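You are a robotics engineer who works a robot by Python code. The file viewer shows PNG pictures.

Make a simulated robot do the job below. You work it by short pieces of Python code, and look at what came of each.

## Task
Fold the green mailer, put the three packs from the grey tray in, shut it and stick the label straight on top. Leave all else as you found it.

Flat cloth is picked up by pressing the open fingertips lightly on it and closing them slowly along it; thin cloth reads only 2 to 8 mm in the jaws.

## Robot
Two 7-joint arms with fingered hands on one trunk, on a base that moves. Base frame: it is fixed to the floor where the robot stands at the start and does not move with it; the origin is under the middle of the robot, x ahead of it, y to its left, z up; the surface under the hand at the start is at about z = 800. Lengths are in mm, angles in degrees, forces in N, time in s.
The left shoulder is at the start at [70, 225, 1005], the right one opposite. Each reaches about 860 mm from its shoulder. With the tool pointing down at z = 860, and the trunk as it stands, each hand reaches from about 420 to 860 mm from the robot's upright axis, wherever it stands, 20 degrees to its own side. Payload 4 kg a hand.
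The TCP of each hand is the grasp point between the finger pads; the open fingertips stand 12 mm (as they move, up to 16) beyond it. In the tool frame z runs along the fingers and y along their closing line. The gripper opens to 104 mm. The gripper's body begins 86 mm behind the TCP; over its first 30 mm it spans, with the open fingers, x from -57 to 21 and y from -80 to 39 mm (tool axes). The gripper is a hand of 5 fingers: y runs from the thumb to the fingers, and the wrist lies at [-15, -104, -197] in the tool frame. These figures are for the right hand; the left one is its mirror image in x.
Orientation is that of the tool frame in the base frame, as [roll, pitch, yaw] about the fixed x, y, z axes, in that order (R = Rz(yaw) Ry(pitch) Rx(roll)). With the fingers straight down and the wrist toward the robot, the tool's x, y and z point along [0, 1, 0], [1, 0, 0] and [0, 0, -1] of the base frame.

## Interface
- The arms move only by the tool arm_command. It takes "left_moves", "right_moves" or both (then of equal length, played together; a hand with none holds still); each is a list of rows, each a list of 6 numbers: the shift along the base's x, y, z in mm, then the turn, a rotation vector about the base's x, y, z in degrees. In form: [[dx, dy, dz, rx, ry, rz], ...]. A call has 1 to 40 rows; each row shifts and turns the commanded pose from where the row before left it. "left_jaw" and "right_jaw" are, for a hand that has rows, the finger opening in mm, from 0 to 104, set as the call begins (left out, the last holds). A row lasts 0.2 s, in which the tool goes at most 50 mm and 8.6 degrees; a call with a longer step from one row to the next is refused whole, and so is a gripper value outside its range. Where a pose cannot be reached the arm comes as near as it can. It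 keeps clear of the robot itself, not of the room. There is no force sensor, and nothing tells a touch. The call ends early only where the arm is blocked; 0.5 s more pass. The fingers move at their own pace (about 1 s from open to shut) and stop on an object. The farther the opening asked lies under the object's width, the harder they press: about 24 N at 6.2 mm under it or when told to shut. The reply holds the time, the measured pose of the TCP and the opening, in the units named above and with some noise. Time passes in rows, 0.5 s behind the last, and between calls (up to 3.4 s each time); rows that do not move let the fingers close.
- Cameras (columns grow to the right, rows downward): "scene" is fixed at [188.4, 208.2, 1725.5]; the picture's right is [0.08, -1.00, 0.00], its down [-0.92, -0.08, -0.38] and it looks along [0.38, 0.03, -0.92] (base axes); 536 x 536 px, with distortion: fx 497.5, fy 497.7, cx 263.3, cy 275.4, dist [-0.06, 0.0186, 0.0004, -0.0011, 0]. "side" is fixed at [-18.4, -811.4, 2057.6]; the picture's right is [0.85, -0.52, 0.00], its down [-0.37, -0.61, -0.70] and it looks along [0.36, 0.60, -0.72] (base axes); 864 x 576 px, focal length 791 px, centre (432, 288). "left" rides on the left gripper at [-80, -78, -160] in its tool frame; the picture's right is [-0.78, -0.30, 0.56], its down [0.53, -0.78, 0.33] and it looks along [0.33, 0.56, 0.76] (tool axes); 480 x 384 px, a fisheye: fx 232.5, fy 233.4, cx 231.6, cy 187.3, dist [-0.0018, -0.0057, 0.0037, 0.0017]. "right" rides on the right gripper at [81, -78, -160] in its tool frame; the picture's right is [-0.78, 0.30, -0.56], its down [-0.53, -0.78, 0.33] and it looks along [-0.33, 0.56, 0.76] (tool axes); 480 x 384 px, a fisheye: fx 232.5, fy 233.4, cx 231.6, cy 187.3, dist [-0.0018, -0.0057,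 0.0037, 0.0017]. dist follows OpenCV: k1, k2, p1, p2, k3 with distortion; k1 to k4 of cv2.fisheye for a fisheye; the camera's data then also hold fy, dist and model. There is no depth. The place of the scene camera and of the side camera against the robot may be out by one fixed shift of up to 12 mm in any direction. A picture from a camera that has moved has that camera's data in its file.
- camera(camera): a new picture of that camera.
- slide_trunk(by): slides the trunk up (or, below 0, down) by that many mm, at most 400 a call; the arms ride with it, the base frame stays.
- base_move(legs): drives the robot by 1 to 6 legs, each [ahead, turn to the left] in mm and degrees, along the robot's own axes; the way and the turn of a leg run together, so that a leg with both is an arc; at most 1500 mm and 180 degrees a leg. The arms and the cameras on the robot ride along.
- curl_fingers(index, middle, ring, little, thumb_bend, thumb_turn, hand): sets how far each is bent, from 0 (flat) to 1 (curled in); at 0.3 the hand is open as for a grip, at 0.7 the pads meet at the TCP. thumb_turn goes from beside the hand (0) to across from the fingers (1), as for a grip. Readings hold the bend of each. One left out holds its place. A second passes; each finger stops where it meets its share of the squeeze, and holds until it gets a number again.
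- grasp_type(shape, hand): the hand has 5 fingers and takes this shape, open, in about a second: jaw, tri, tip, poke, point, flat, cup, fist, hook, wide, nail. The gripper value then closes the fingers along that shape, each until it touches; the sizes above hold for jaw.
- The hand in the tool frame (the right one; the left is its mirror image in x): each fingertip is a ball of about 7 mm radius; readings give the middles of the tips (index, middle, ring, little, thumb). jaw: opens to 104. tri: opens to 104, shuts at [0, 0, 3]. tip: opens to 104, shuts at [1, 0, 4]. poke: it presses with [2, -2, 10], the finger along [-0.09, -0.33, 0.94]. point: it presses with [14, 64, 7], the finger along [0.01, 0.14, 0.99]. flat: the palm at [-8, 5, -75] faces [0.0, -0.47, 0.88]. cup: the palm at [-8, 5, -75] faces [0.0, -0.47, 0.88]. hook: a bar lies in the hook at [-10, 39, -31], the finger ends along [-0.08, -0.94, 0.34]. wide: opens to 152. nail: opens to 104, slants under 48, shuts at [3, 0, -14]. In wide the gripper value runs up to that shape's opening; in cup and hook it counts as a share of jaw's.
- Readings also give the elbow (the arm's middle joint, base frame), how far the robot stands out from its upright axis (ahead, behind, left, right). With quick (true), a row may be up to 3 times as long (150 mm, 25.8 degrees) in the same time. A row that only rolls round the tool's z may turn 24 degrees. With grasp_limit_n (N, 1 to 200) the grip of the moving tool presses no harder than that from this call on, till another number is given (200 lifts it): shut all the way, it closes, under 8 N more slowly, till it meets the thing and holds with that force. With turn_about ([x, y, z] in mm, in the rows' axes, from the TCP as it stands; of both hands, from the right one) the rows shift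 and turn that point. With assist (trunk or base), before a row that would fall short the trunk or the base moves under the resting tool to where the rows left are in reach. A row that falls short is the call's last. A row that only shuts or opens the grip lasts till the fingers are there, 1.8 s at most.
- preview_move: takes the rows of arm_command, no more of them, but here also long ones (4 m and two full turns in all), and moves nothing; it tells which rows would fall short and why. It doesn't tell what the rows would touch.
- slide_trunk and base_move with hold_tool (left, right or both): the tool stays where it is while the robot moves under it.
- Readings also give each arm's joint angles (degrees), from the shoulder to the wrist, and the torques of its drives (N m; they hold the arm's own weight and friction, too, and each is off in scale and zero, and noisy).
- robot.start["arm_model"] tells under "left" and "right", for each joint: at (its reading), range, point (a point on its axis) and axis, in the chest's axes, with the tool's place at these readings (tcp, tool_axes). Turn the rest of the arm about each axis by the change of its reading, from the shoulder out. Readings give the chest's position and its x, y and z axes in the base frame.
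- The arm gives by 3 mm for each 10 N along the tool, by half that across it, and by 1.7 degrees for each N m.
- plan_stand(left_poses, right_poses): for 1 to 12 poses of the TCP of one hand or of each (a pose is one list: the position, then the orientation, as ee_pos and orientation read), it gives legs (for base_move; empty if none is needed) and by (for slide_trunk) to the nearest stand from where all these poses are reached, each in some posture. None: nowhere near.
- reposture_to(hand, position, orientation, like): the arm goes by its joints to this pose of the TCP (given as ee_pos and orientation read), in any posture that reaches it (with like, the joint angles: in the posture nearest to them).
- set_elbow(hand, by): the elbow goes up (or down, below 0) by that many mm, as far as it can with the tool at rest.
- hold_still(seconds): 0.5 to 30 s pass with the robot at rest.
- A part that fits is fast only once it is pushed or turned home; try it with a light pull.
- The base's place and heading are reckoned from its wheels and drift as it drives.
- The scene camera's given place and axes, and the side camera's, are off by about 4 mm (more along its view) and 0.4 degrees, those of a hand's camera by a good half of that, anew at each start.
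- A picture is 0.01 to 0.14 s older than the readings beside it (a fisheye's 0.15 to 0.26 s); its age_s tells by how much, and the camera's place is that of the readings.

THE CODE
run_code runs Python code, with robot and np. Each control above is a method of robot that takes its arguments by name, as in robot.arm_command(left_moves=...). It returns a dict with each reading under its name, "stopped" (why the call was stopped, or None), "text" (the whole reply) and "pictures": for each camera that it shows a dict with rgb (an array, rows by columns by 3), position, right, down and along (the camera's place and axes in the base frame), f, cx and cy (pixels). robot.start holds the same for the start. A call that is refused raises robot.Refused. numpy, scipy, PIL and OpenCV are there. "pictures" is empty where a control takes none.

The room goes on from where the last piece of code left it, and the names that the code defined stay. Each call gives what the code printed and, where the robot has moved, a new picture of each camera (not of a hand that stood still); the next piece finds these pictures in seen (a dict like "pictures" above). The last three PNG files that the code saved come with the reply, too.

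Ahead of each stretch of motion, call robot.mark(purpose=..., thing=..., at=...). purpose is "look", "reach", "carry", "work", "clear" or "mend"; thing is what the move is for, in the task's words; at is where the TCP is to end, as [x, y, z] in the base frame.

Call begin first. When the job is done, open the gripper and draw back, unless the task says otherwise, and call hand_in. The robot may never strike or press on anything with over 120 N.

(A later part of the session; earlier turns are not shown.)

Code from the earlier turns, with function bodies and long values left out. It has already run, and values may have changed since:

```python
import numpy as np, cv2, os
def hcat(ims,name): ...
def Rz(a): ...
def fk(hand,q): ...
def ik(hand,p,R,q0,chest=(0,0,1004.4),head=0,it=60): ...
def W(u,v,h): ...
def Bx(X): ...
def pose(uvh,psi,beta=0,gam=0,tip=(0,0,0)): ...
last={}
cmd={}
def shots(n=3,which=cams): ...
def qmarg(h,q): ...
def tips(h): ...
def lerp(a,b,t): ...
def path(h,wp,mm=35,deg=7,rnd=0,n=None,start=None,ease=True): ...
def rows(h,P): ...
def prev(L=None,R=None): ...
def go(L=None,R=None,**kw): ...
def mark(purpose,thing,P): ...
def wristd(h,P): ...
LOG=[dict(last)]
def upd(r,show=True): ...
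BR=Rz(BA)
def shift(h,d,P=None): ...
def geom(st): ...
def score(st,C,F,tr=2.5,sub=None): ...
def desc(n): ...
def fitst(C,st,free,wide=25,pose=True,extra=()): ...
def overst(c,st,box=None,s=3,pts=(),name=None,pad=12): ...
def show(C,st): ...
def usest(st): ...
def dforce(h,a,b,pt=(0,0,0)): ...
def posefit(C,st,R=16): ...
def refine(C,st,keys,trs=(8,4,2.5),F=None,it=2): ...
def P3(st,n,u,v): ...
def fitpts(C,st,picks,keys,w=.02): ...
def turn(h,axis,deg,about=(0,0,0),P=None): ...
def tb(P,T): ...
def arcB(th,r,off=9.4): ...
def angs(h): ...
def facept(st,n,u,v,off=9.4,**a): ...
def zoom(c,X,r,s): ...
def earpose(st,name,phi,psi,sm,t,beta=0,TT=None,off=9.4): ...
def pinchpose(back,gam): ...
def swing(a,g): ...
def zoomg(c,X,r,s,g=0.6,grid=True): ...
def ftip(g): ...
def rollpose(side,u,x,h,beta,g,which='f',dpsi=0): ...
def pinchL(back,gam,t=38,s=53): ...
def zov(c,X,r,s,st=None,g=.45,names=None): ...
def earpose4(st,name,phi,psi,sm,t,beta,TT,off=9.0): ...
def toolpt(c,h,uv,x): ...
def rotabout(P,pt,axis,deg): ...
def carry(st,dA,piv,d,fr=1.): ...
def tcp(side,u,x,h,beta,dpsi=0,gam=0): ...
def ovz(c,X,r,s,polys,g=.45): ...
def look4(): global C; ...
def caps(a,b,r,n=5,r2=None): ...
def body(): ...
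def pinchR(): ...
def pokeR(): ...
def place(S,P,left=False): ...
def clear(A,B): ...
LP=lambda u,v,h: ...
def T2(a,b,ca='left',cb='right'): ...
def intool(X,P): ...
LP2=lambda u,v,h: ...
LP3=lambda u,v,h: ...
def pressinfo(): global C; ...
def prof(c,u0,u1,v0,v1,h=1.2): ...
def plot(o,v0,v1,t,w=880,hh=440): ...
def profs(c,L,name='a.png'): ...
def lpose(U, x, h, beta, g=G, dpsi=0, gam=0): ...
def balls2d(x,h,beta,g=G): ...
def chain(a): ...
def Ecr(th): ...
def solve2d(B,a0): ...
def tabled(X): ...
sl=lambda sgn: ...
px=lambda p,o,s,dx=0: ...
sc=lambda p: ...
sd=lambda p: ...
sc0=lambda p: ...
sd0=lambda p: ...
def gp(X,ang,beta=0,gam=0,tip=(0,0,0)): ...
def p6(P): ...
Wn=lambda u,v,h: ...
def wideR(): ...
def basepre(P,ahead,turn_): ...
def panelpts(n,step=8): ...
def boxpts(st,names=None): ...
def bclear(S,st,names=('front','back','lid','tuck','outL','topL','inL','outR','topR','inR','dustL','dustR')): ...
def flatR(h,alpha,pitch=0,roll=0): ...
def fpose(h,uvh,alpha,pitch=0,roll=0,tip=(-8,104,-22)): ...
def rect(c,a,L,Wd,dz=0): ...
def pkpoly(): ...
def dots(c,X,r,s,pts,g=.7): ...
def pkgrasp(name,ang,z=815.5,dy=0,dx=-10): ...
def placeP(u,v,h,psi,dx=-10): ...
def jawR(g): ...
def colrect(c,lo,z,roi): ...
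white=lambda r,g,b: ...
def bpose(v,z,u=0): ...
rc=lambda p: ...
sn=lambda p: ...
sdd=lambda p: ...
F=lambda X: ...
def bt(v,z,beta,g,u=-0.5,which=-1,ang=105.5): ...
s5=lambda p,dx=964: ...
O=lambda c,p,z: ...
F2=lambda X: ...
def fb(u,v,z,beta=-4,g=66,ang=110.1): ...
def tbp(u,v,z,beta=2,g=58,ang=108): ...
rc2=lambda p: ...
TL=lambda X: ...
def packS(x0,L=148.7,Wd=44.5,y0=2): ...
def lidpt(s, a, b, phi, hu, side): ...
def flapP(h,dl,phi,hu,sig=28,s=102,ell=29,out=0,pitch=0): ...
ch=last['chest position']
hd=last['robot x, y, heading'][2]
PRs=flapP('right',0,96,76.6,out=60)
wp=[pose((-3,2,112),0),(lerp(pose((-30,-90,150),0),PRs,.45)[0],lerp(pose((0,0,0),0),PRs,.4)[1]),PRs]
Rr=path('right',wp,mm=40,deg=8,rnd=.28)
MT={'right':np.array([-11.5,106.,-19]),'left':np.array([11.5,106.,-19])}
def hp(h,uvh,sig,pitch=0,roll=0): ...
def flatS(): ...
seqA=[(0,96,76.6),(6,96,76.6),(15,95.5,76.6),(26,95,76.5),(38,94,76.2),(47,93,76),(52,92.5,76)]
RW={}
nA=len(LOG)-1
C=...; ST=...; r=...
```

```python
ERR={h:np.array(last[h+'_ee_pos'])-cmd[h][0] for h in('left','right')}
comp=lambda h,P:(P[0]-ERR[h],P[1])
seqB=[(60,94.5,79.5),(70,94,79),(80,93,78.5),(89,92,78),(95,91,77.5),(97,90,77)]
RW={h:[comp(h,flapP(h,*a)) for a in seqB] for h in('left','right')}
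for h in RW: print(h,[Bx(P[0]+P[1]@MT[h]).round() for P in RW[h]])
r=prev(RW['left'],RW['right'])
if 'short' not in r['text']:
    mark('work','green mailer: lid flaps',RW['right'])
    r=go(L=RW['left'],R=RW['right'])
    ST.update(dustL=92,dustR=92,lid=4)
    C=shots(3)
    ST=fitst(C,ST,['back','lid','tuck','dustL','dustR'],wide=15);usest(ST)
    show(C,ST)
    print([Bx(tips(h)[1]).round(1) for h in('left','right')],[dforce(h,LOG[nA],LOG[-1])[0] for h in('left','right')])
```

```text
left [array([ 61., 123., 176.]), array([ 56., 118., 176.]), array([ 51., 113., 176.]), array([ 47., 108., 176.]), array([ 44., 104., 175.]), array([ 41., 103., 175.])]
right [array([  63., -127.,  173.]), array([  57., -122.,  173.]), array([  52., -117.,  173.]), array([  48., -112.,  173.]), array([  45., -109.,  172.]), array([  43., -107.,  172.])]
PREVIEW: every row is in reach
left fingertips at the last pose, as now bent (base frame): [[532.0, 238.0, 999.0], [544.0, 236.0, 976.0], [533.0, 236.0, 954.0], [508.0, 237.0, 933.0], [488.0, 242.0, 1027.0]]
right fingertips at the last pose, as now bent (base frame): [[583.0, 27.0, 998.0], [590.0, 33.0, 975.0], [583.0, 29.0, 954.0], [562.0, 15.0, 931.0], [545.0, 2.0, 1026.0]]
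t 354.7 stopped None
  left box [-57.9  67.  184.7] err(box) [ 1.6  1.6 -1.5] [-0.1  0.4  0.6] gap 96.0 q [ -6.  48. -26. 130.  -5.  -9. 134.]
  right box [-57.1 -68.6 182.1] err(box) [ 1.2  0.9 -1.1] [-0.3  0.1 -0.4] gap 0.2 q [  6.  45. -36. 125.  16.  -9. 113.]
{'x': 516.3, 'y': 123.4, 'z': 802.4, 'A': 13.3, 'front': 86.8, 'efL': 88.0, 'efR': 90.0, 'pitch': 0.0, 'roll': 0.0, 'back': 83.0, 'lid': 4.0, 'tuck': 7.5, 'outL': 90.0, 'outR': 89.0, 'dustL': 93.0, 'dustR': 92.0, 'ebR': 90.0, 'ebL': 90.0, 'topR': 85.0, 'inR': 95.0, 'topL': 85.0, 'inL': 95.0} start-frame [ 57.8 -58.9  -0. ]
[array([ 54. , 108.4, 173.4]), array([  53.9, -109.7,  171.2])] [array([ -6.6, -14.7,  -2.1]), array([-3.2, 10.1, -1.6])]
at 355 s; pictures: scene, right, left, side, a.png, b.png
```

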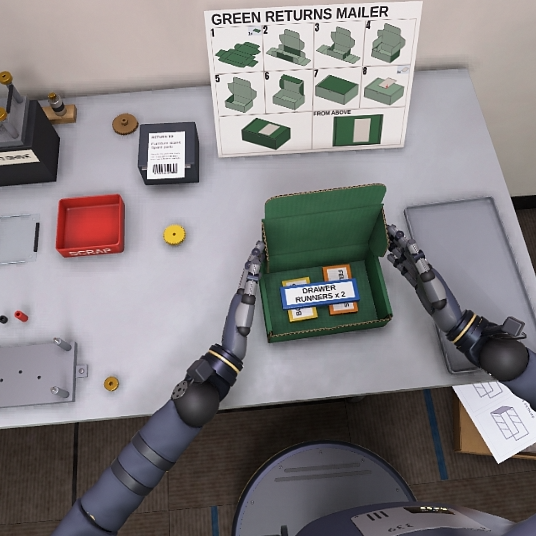

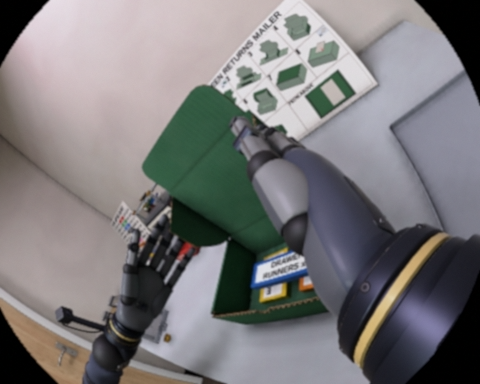

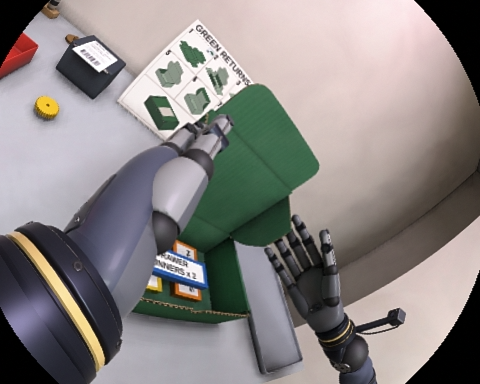

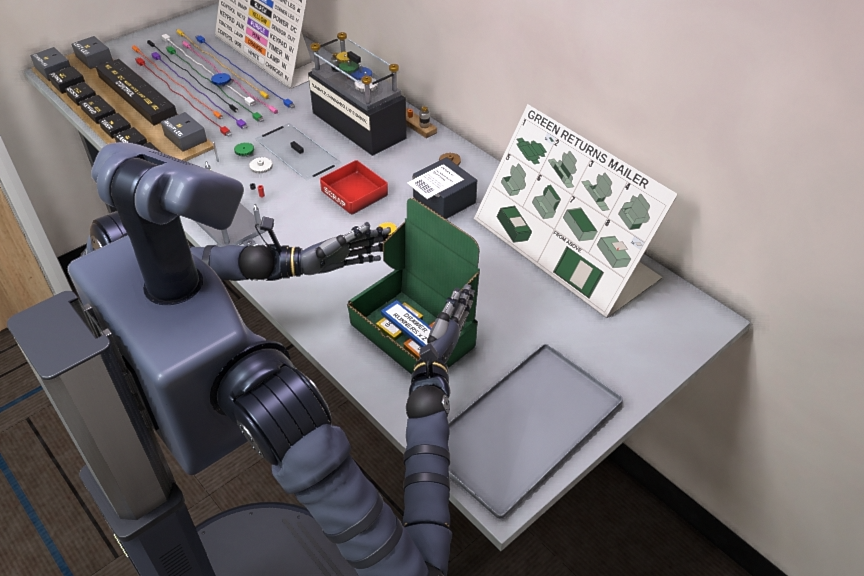

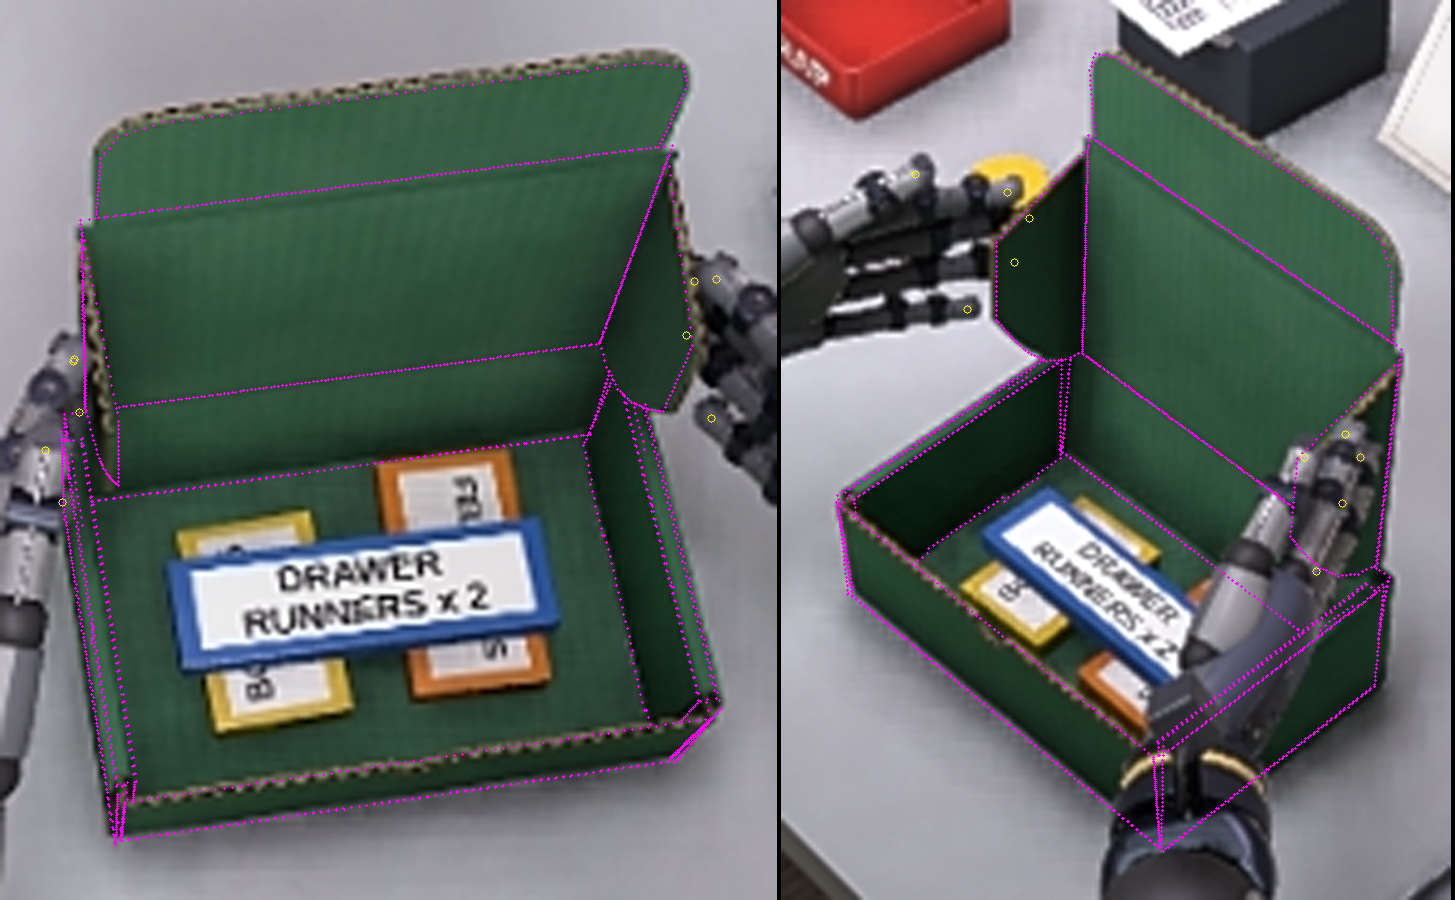

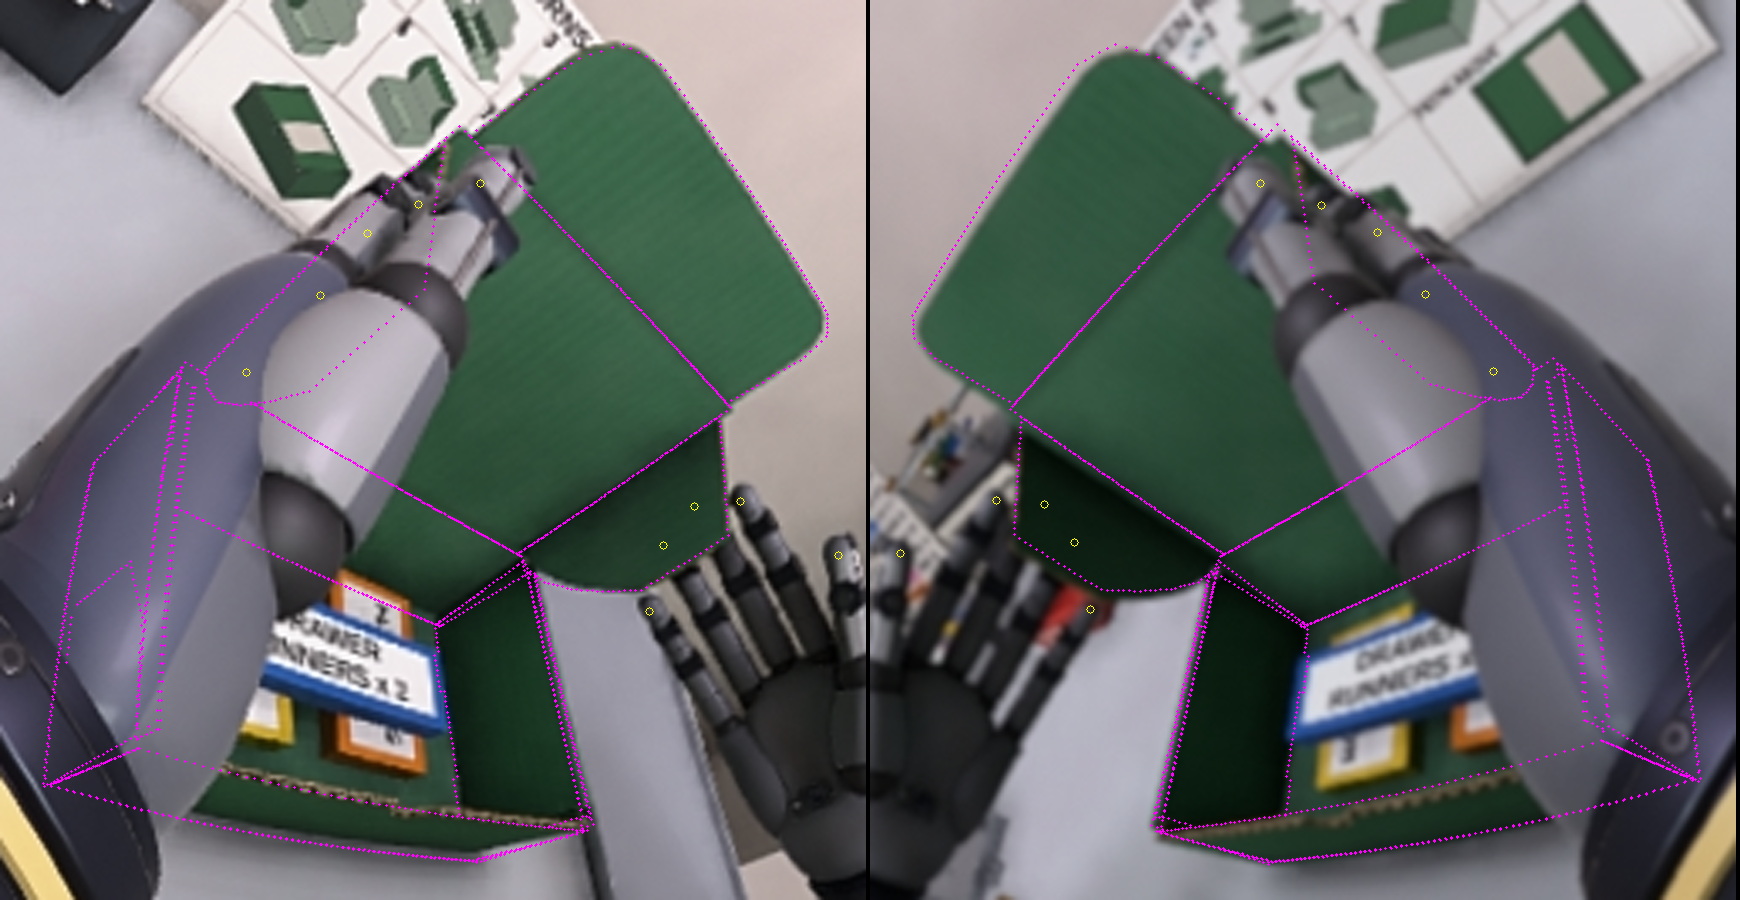

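```python
t0={h:Bx(cmd[h][0]+cmd[h][1]@MT[h]) for h in('left','right')};print(t0)
def arcP(h,phi,hu,inw):
    p0=np.array(lidpt(102,31,0,93,79.7,1));p=np.array(lidpt(102,31,0,phi,hu,1));d=p-p0
    return shift(h,(d[0],-inw*(1 if h=='left' else -1),d[2]))
seqC=[(90,80,.6),(83,80,1.2),(75,79.5,1.2),(67,79,1.2),(59,78.5,1.2),(51,78,1.2),(45,78,1),(42,78,.8)]
RW={h:[arcP(h,*a) for a in seqC] for h in('left','right')}
for h in RW: print(h,[Bx(P[0]+P[1]@MT[h]).round() for P in RW[h]])
r=prev(RW['left'],RW['right'])
if 'short' not in r['text']:
    mark('work','green mailer: lid',RW['right'])
    r=go(L=RW['left'],R=RW['right'])
    ST.update(back=88,lid=48)
    C=shots(3)
    ST=posefit(C,ST)
    ST=fitst(C,ST,['lid','back','tuck','dustL','dustR'],wide=20);usest(ST)
    show(C,ST)
    print([Bx(tips(h)[1]).round(1) for h in('left','right')],[dforce(h,LOG[nA],LOG[-1])[0] for h in('left','right')])
```

```text
{'left': array([ 52.01, 103.56, 174.72]), 'right': array([  52.58, -107.19,  171.72])}
left [array([ 47., 103., 173.]), array([ 35., 102., 169.]), array([ 21., 102., 162.]), array([  9., 102., 153.]), array([ -3., 102., 143.]), array([-12., 102., 131.]), array([-18., 103., 121.]), array([-21., 103., 116.])]
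right [array([  47., -107.,  170.]), array([  35., -106.,  166.]), array([  22., -106.,  159.]), array([   9., -106.,  150.]), array([  -2., -106.,  140.]), array([ -12., -106.,  128.]), array([ -18., -106.,  118.]), array([ -20., -106.,  113.])]
PREVIEW: every row is in reach
left fingertips at the last pose, as now bent (base frame): [[462.0, 220.0, 941.0], [473.0, 221.0, 919.0], [463.0, 219.0, 897.0], [438.0, 223.0, 874.0], [417.0, 225.0, 969.0]]
right fingertips at the last pose, as now bent (base frame): [[512.0, 11.0, 940.0], [523.0, 15.0, 917.0], [513.0, 12.0, 895.0], [491.0, -2.0, 873.0], [474.0, -14.0, 968.0]]
t 356.9 stopped None
  left box [-122.5   65.2  127.7] err(box) [-1.   0.  -0.3] [-0.  -0.1  0.1] gap 96.0 q [-27.  40. -19. 130. -13.   3. 126.]
  right box [-119.6  -67.1  126. ] err(box) [1.1 1.  1. ] [-0.3 -0.4  0.1] gap 0.2 q [-13.  44. -32. 126.  10.   2. 106.]
{'x': 517.1, 'y': 123.3, 'z': 802.4, 'A': 13.3, 'front': 86.8, 'efL': 88.0, 'efR': 90.0, 'pitch': 0.0, 'roll': 0.0, 'back': 69.5, 'lid': 29.5, 'tuck': -4.0, 'outL': 90.0, 'outR': 89.0, 'dustL': 71.0, 'dustR': 66.0, 'ebR': 90.0, 'ebL': 90.0, 'topR': 85.0, 'inR': 95.0, 'topL': 85.0, 'inL': 95.0} start-frame [ 58.5 -59.2  -0. ]
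[array([-22.5, 103.3, 117. ]), array([ -19.6, -104.9,  115.8])] [array([-12.2, -14.2,  -4.7]), array([-11.2,   7.2,  -5.4])]
at 357 s; pictures: scene, right, left, side, a.png, b.png
```

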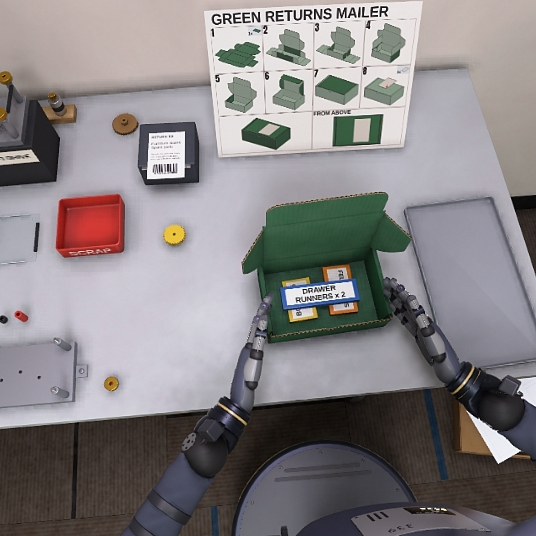

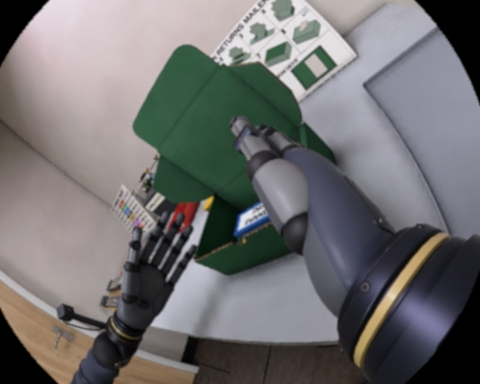

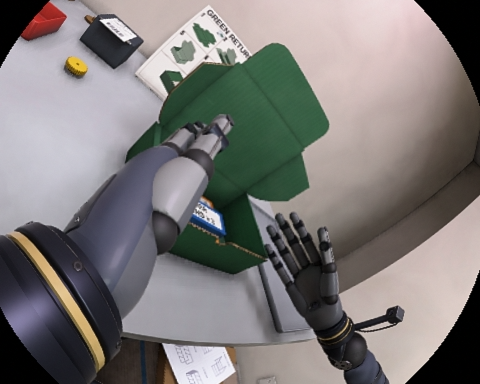

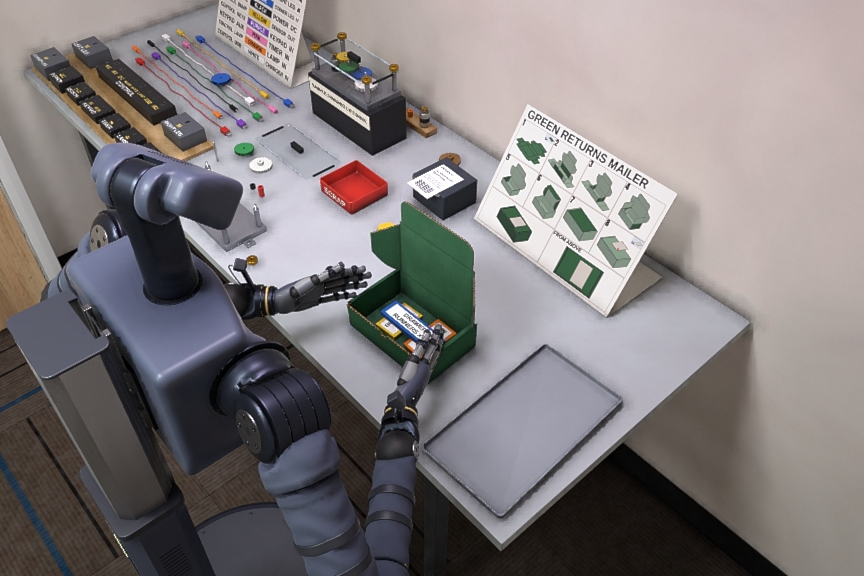

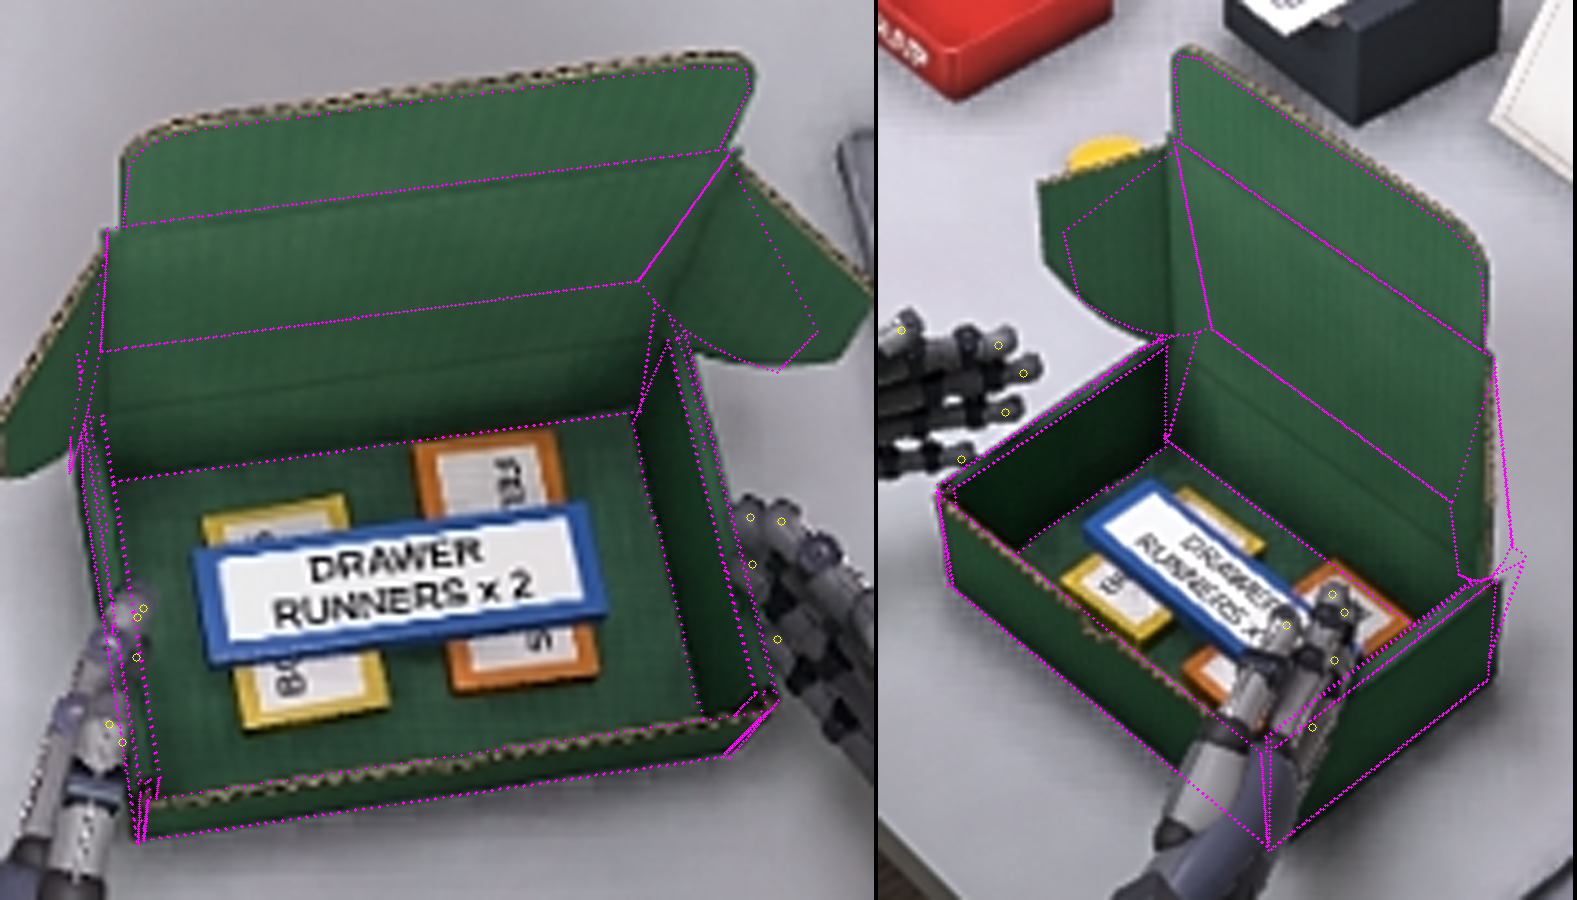

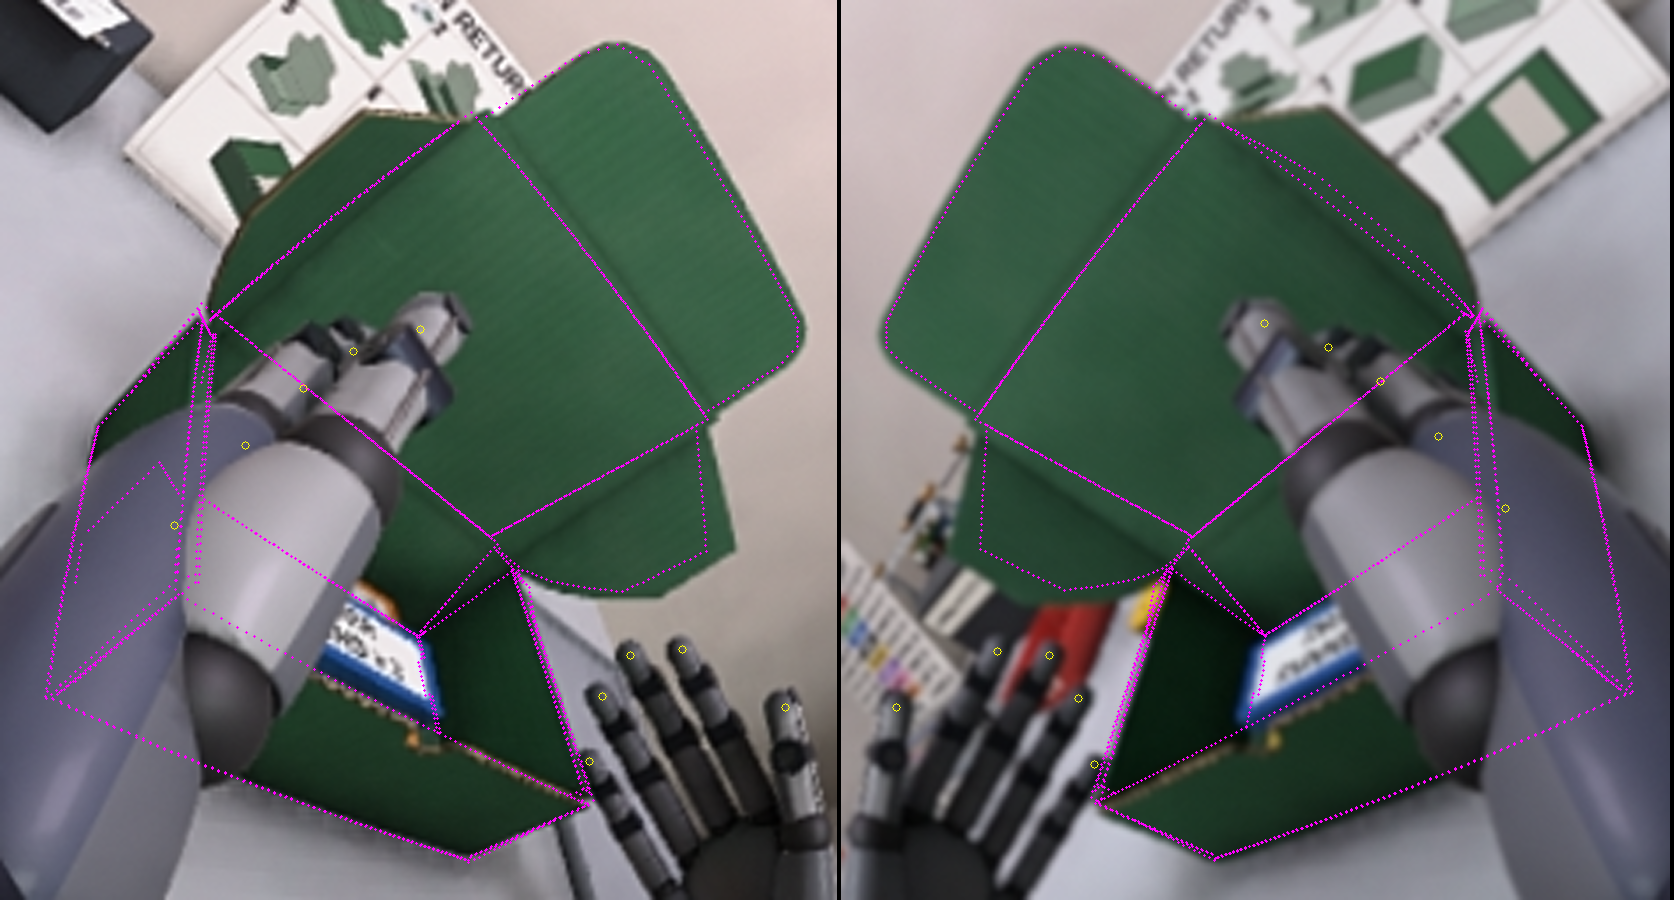

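```python
ST.update(back=85,lid=10,tuck=4,dustL=45,dustR=45)
C=shots(4)
ST=fitst(C,ST,['lid','back','tuck','dustL','dustR'],wide=10);ST=fitst(C,ST,['back','lid','tuck','dustL','dustR'],wide=5);usest(ST)
show(C,ST)
hcat([zoomg(C['right'],W(70,105,75),22,14,.5),zoomg(C['left'],W(70,-105,75),22,14,.5),zoomg(C['side'],W(70,105,75),22,14,.5)],'p1.png')
```

```text
{'x': 517.4, 'y': 123.5, 'z': 802.4, 'A': 13.3, 'front': 86.8, 'efL': 88.0, 'efR': 90.0, 'pitch': 0.0, 'roll': 0.0, 'back': 85.5, 'lid': 7.5, 'tuck': 1.0, 'outL': 90.0, 'outR': 89.0, 'dustL': 52.5, 'dustR': 48.5, 'ebR': 90.0, 'ebL': 90.0, 'topR': 85.0, 'inR': 95.0, 'topL': 85.0, 'inL': 95.0} start-frame [ 58.9 -59.1  -0. ]
{'x': 516.8, 'y': 123.5, 'z': 802.4, 'A': 13.4, 'front': 86.8, 'efL': 88.0, 'efR': 90.0, 'pitch': 0.0, 'roll': 0.0, 'back': 85.0, 'lid': 8.5, 'tuck': -1.0, 'outL': 90.0, 'outR': 89.0, 'dustL': 52.0, 'dustR': 48.0, 'ebR': 90.0, 'ebL': 90.0, 'topR': 85.0, 'inR': 95.0, 'topL': 85.0, 'inL': 95.0} start-frame [ 58.3 -59.   -0. ]
origin 191 168 scale 14
origin 224 169 scale 14
origin 377 246 scale 14
at 357 s; pictures: a.png, b.png, p1.png
```

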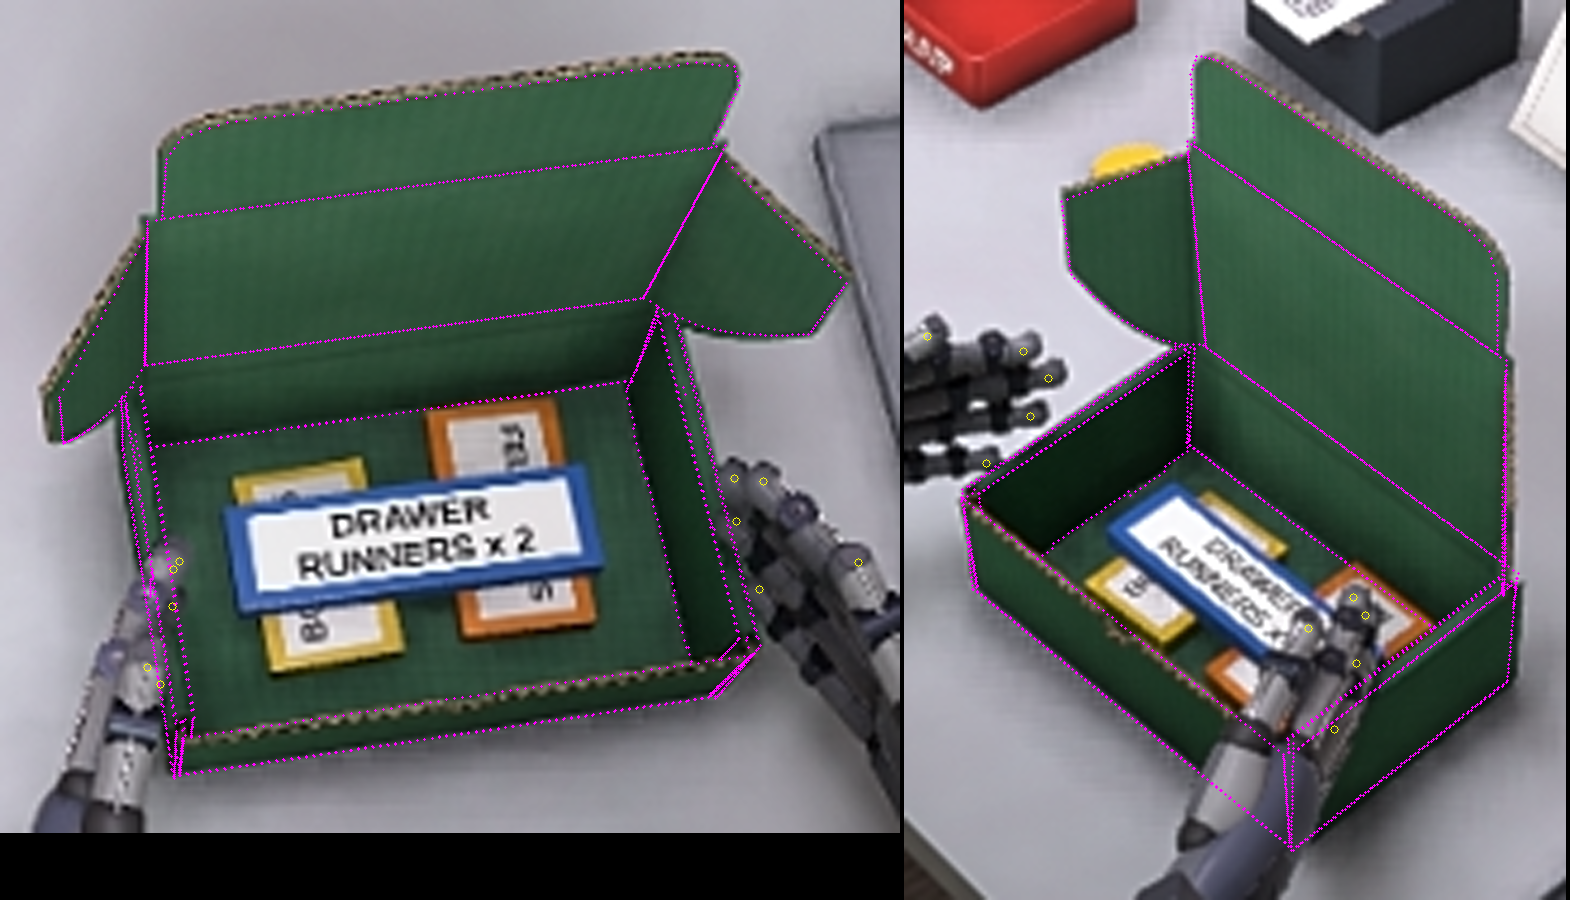

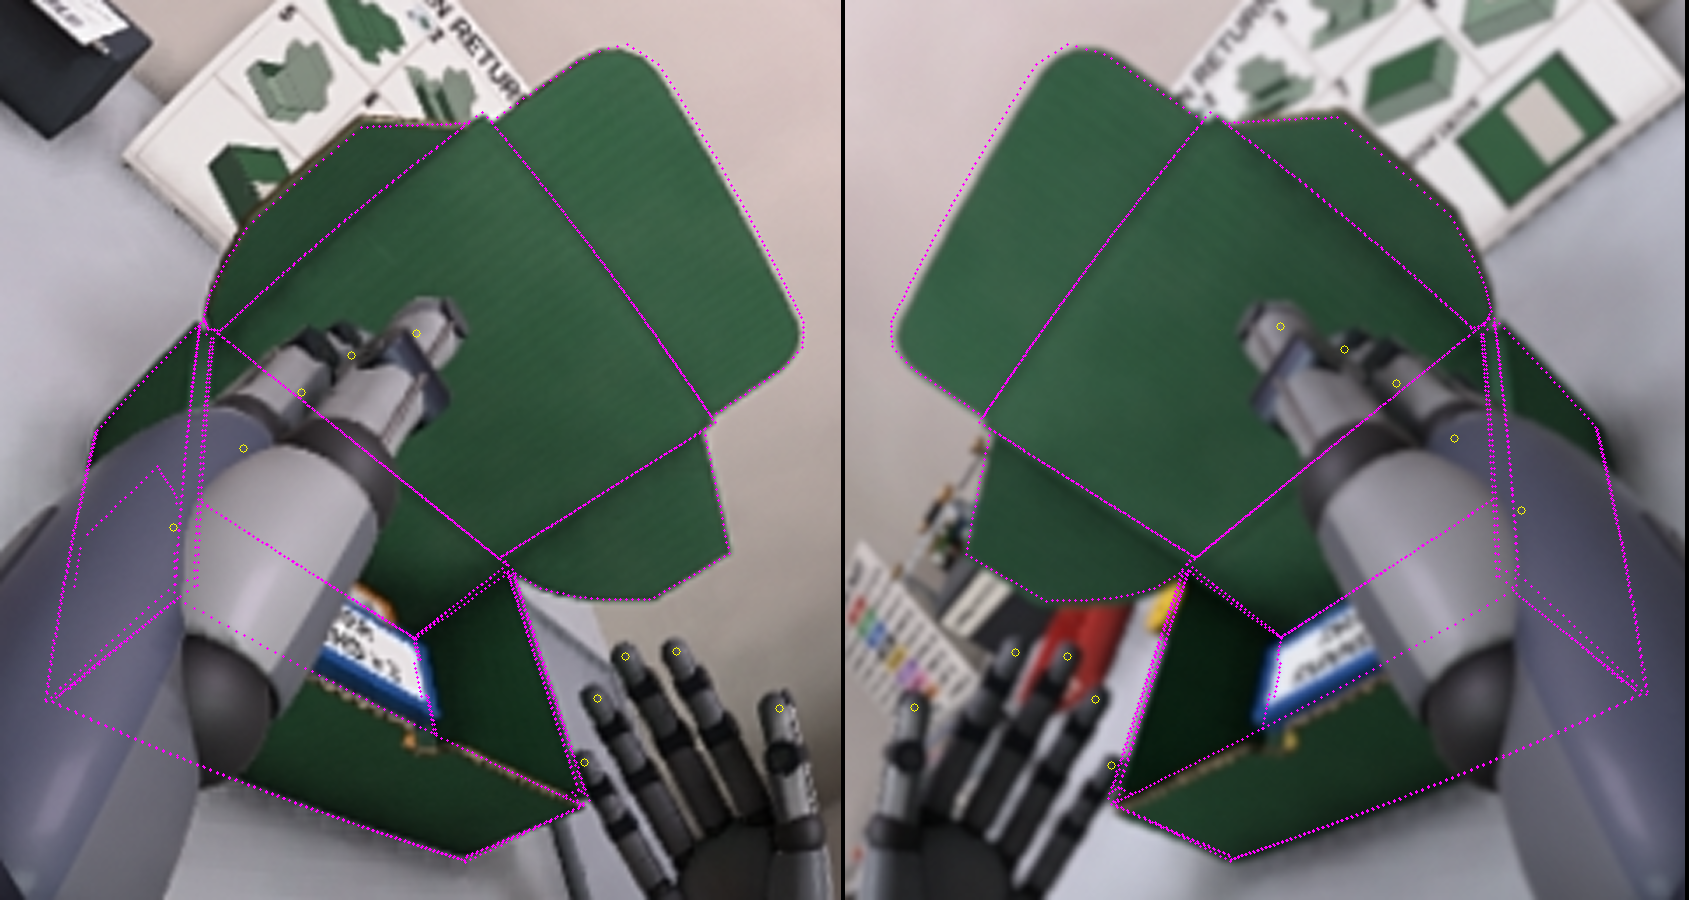

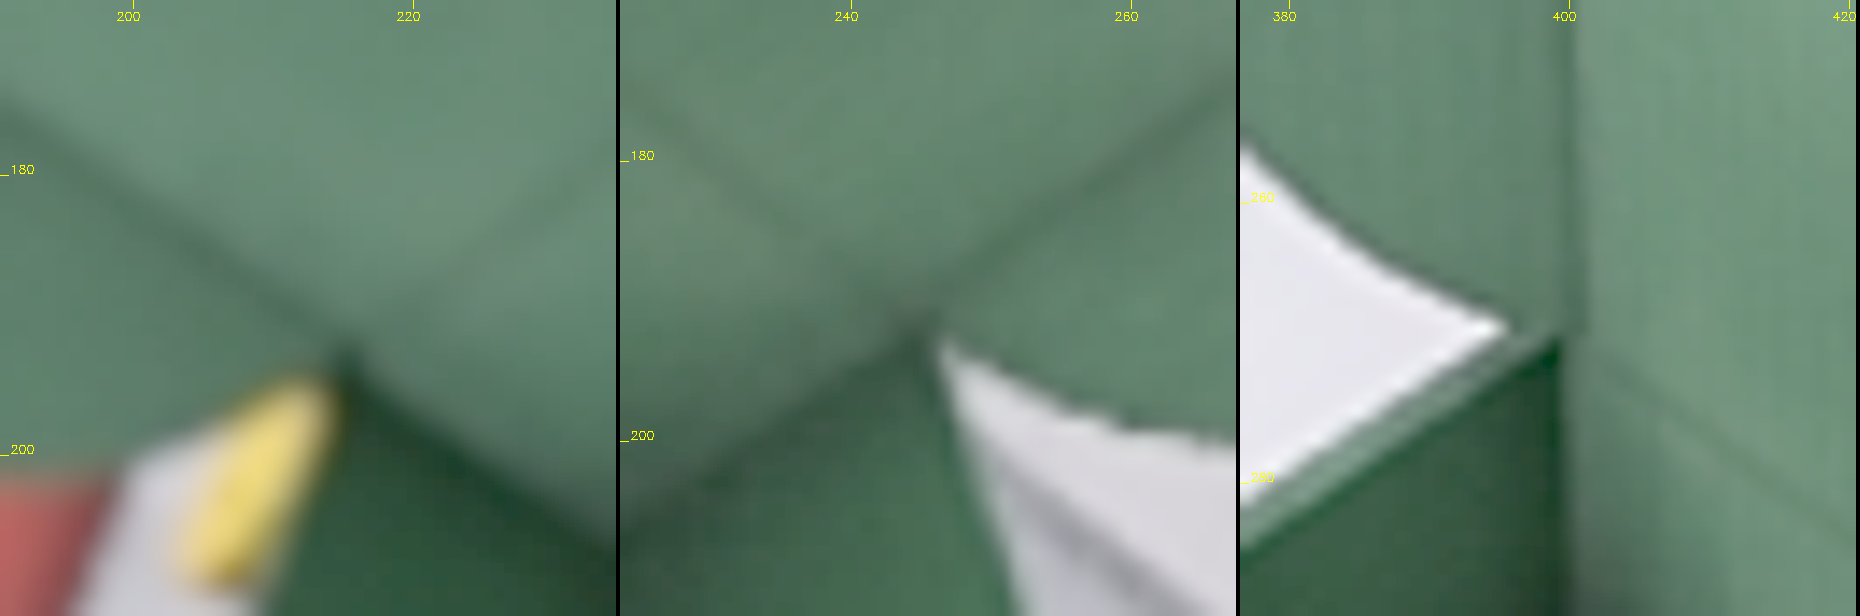

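```python
GC=45.;TT=np.array([0,-(GC+15)/2,3])
def cornerR(h,phi,kap=30):
    sd_=1 if h=='left' else -1;p=np.radians(phi);k=np.radians(kap)
    A=np.array([-np.sin(p),0,-np.cos(p)]);B=np.array([0,sd_,0.])
    y=-np.cos(k)*A-np.sin(k)*B;z=np.sin(k)*A-np.cos(k)*B;return BR@np.c_[np.cross(y,z),y,z]
def cornerP(h,dl,phi,hu,w=42,s=95,out=0,kap=30,rphi=None):
    d=np.radians(dl);a,b=w*np.array([np.sin(d),np.cos(d)])+8.9*np.array([-np.cos(d),np.sin(d)])
    R=cornerR(h,phi if rphi is None else rphi,kap);return (W(*lidpt(s,a,b+out,phi,hu,1 if h=='left' else -1))-R@TT,R)
ph0=180-ST['back']-ST['lid'];hu0=71+71*np.cos(np.radians(ST['back']));print(ph0,hu0)
def armpts(h,q):
    _,_,pts,_=fk(h,q);return (Rz(hd)@pts.T).T+np.array(ch)
for h in('left','right'):
    q=last[h+'_joint angles']
    for a,k in [((50,ph0,hu0),dict(out=55)),((50,ph0,hu0),{}),((93,ph0,hu0),{}),((93,60,73),{}),((93,34,71),{})]:
        P=cornerP(h,*a,**k);q,e,an,pts=ik(h,P[0],P[1],q,ch,hd,100)
        st={**ST,'dustL':a[0],'dustR':a[0],'back':np.degrees(np.arccos((a[2]-71)/71))};st['lid']=180-st['back']-a[1]
        S=place(jawR(GC),P,h=='left')
        print(h,a[:2],round(e),qmarg(h,q),q.round(),'elbow',pts[3].round(),'wrist',pts[5].round(),[bclear(S,st,(n,)) for n in('lid','dustL' if h=='left' else 'dustR','topL' if h=='left' else 'topR','back')])
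    P=cornerP(h,50,ph0,hu0,out=55)
    print(bclear(place(flatS(),P,h=='left'),ST),bclear(place(jawR(104),P,h=='left'),ST))
    rows_=path(h,[P],mm=35);print([bclear(place(flatS(),p,h=='left'),ST) for p in rows_])
```

```text
86.5 77.18805773508373
left (50, np.float64(86.5)) 0 (27, 7) [  71.   49. -102.   60.   14.   71.  145.] elbow [ 233.  519. 1106.] wrist [503. 532. 954.] [(56, 'lid'), (46, 'dustL'), (83, 'topL'), (80, 'back')]
left (50, np.float64(86.5)) 0 (30, 7) [  74.   46. -107.   65.   19.   64.  142.] elbow [ 250.  509. 1111.] wrist [516. 479. 954.] [(18, 'lid'), (2, 'dustL'), (58, 'topL'), (54, 'back')]
left (93, np.float64(86.5)) 0 (33, 7) [  74.   47. -107.   72.   20.   58.  139.] elbow [ 247.  511. 1112.] wrist [507. 449. 953.] [(2, 'lid'), (2, 'dustL'), (50, 'topL'), (46, 'back')]
left (93, 60) 0 (55, 3) [ 62.  52. -92.  81.  11.  55. 114.] elbow [ 207.  526. 1082.] wrist [469. 440. 939.] [(2, 'lid'), (2, 'dustL'), (46, 'topL'), (46, 'back')]
left (93, 34) 0 (58, 6) [ 50.  53. -81.  83.   4.  57.  89.] elbow [ 182.  525. 1051.] wrist [444. 434. 912.] [(2, 'lid'), (2, 'dustL'), (9, 'topL'), (46, 'back')]
(100, 'lid') (58, 'dustL')
[(2, 'outL'), (12, 'outL'), (-7, 'dustL'), (15, 'dustL'), (36, 'lid'), (61, 'lid'), (87, 'lid'), (100, 'lid')]
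right (50, np.float64(86.5)) 0 (25, 7) [  73.   37. -106.   48.   15.   77.  147.] elbow [ 427. -330. 1100.] wrist [ 689. -248.  954.] [(56, 'lid'), (46, 'dustR'), (82, 'topR'), (80, 'back')]
right (50, np.float64(86.5)) 0 (27, 7) [  75.   34. -108.   55.   18.   69.  145.] elbow [ 434. -317. 1104.] wrist [ 676. -194.  954.] [(18, 'lid'), (2, 'dustR'), (58, 'topR'), (54, 'back')]
right (93, np.float64(86.5)) 0 (30, 7) [  75.   36. -109.   63.   19.   63.  142.] elbow [ 432. -324. 1107.] wrist [ 654. -171.  953.] [(2, 'lid'), (2, 'dustR'), (50, 'topR'), (46, 'back')]
right (93, 60) 0 (52, 3) [ 65.  42. -95.  73.   9.  59. 118.] elbow [ 403. -359. 1076.] wrist [ 617. -180.  939.] [(2, 'lid'), (2, 'dustR'), (46, 'topR'), (46, 'back')]
right (93, 34) 0 (54, 6) [ 55.  44. -83.  76.   0.  61.  94.] elbow [ 378. -371. 1041.] wrist [ 592. -186.  913.] [(2, 'lid'), (2, 'dustR'), (9, 'topR'), (46, 'back')]
(100, 'lid') (55, 'dustR')
[(3, 'outR'), (12, 'outR'), (-7, 'dustR'), (15, 'dustR'), (37, 'lid'), (62, 'lid'), (87, 'lid'), (100, 'lid')]
at 357 s; pictures: none, as the robot has not moved
```

```python
RW={}
for h in('left','right'):
    sd_=1 if h=='left' else -1
    P=cornerP(h,50,ph0,hu0,out=28)
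    mid=lerp(cmd[h],P,.3);mid=(mid[0]+BR@np.array([-32,sd_*42,0]),mid[1])
    RW[h]=path(h,[mid,P],mm=35,rnd=.3,n=8)
    print([bclear(place(flatS(),p,h=='left'),ST) for p in RW[h]],bclear(place(jawR(104),P,h=='left'),ST))
r=prev(RW['left'],RW['right'])
ok=all(bclear(place(flatS(),p,h=='left'),ST)[0]>10 for h in RW for p in RW[h][1:])
if ok and 'short' not in r['text']:
    mark('mend','green mailer: lid flaps',RW['right'])
    r=go(L=RW['left'],R=RW['right'])
    for h in('left','right'): upd(robot.grasp_type(shape='jaw',hand=h),False)
    print(last['left_fingertips'],last['right_fingertips'])
```

```text
[(9, 'outL'), (13, 'dustL'), (-4, 'dustL'), (15, 'dustL'), (31, 'lid'), (50, 'lid'), (75, 'lid'), (88, 'lid')] (31, 'dustL')
[(10, 'outR'), (16, 'dustR'), (-5, 'dustR'), (13, 'dustR'), (32, 'lid'), (51, 'lid'), (75, 'lid'), (88, 'lid')] (28, 'dustR')
PREVIEW: every row is in reach
left fingertips at the last pose, as now bent (base frame): [[651.0, 283.0, 984.0], [660.0, 275.0, 963.0], [654.0, 283.0, 940.0], [639.0, 302.0, 918.0], [619.0, 315.0, 1011.0]]
right fingertips at the last pose, as now bent (base frame): [[708.0, 43.0, 986.0], [713.0, 54.0, 964.0], [711.0, 45.0, 941.0], [707.0, 22.0, 922.0], [694.0, -1.0, 1013.0]]
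at 357 s; pictures: scene, side
```

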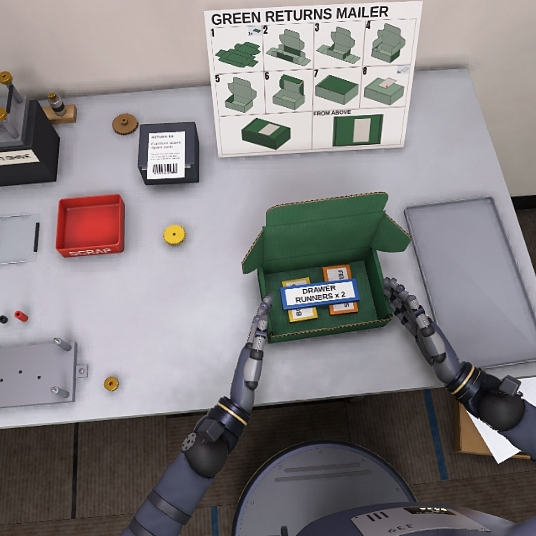

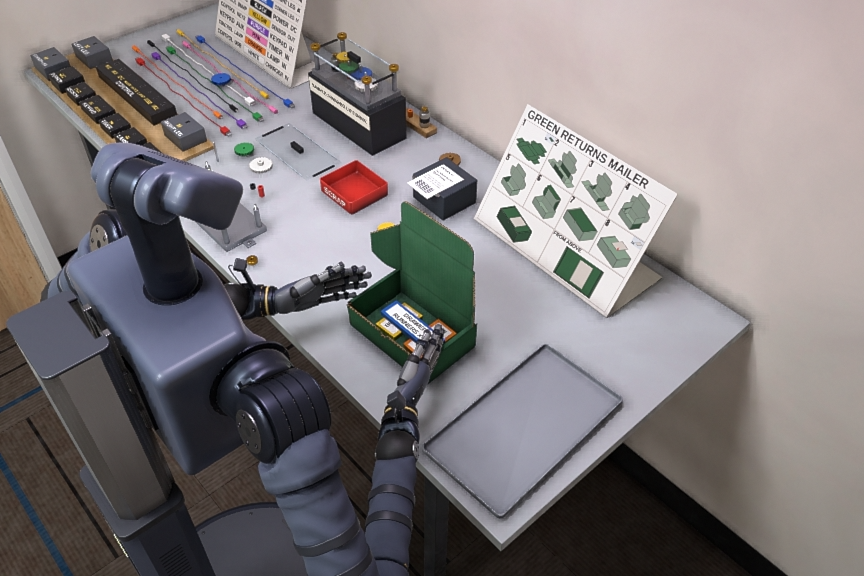

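```python
def tippath(h,tipwp,Pend,tip,n,fr):
    P0=cmd[h];wp=[]
    for t,f in zip(tipwp,fr):
        R=lerp(P0,Pend,f)[1];wp.append((W(*t)-R@tip,R))
    return path(h,wp+[Pend],mm=35,rnd=.3,n=n)
RW={}
for h in('left','right'):
    sd_=1 if h=='left' else -1
    P=cornerP(h,50,ph0,hu0,out=28)
    RW[h]=tippath(h,[(25,sd_*178,138)],P,MT[h],9,[.3])
    print([bclear(place(flatS(),p,h=='left'),ST) for p in RW[h]],np.abs(np.array(rows(h,RW[h]))).max(0).round(1))
ok=all(bclear(place(flatS(),p,h=='left'),ST)[0]>10 for h in RW for p in RW[h][1:])
if ok:
  r=prev(RW['left'],RW['right'])
  if 'short' not in r['text']:
    mark('mend','green mailer: lid flaps',RW['right'])
    r=go(L=RW['left'],R=RW['right'])
    for h in('left','right'): upd(robot.grasp_type(shape='jaw',hand=h),False)
    print(last['left_fingertips'],last['right_fingertips'])
```

```text
[(9, 'outL'), (18, 'dustL'), (6, 'dustL'), (19, 'dustL'), (34, 'dustL'), (46, 'lid'), (58, 'lid'), (78, 'lid'), (88, 'lid')] [30.  29.7  5.8  0.3  0.4  5.7]
[(10, 'outR'), (21, 'dustR'), (5, 'dustR'), (16, 'dustR'), (32, 'dustR'), (46, 'lid'), (58, 'lid'), (78, 'lid'), (88, 'lid')] [29.6 23.9  6.6  0.1  0.5  5.8]
at 357 s; pictures: none, as the robot has not moved
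```

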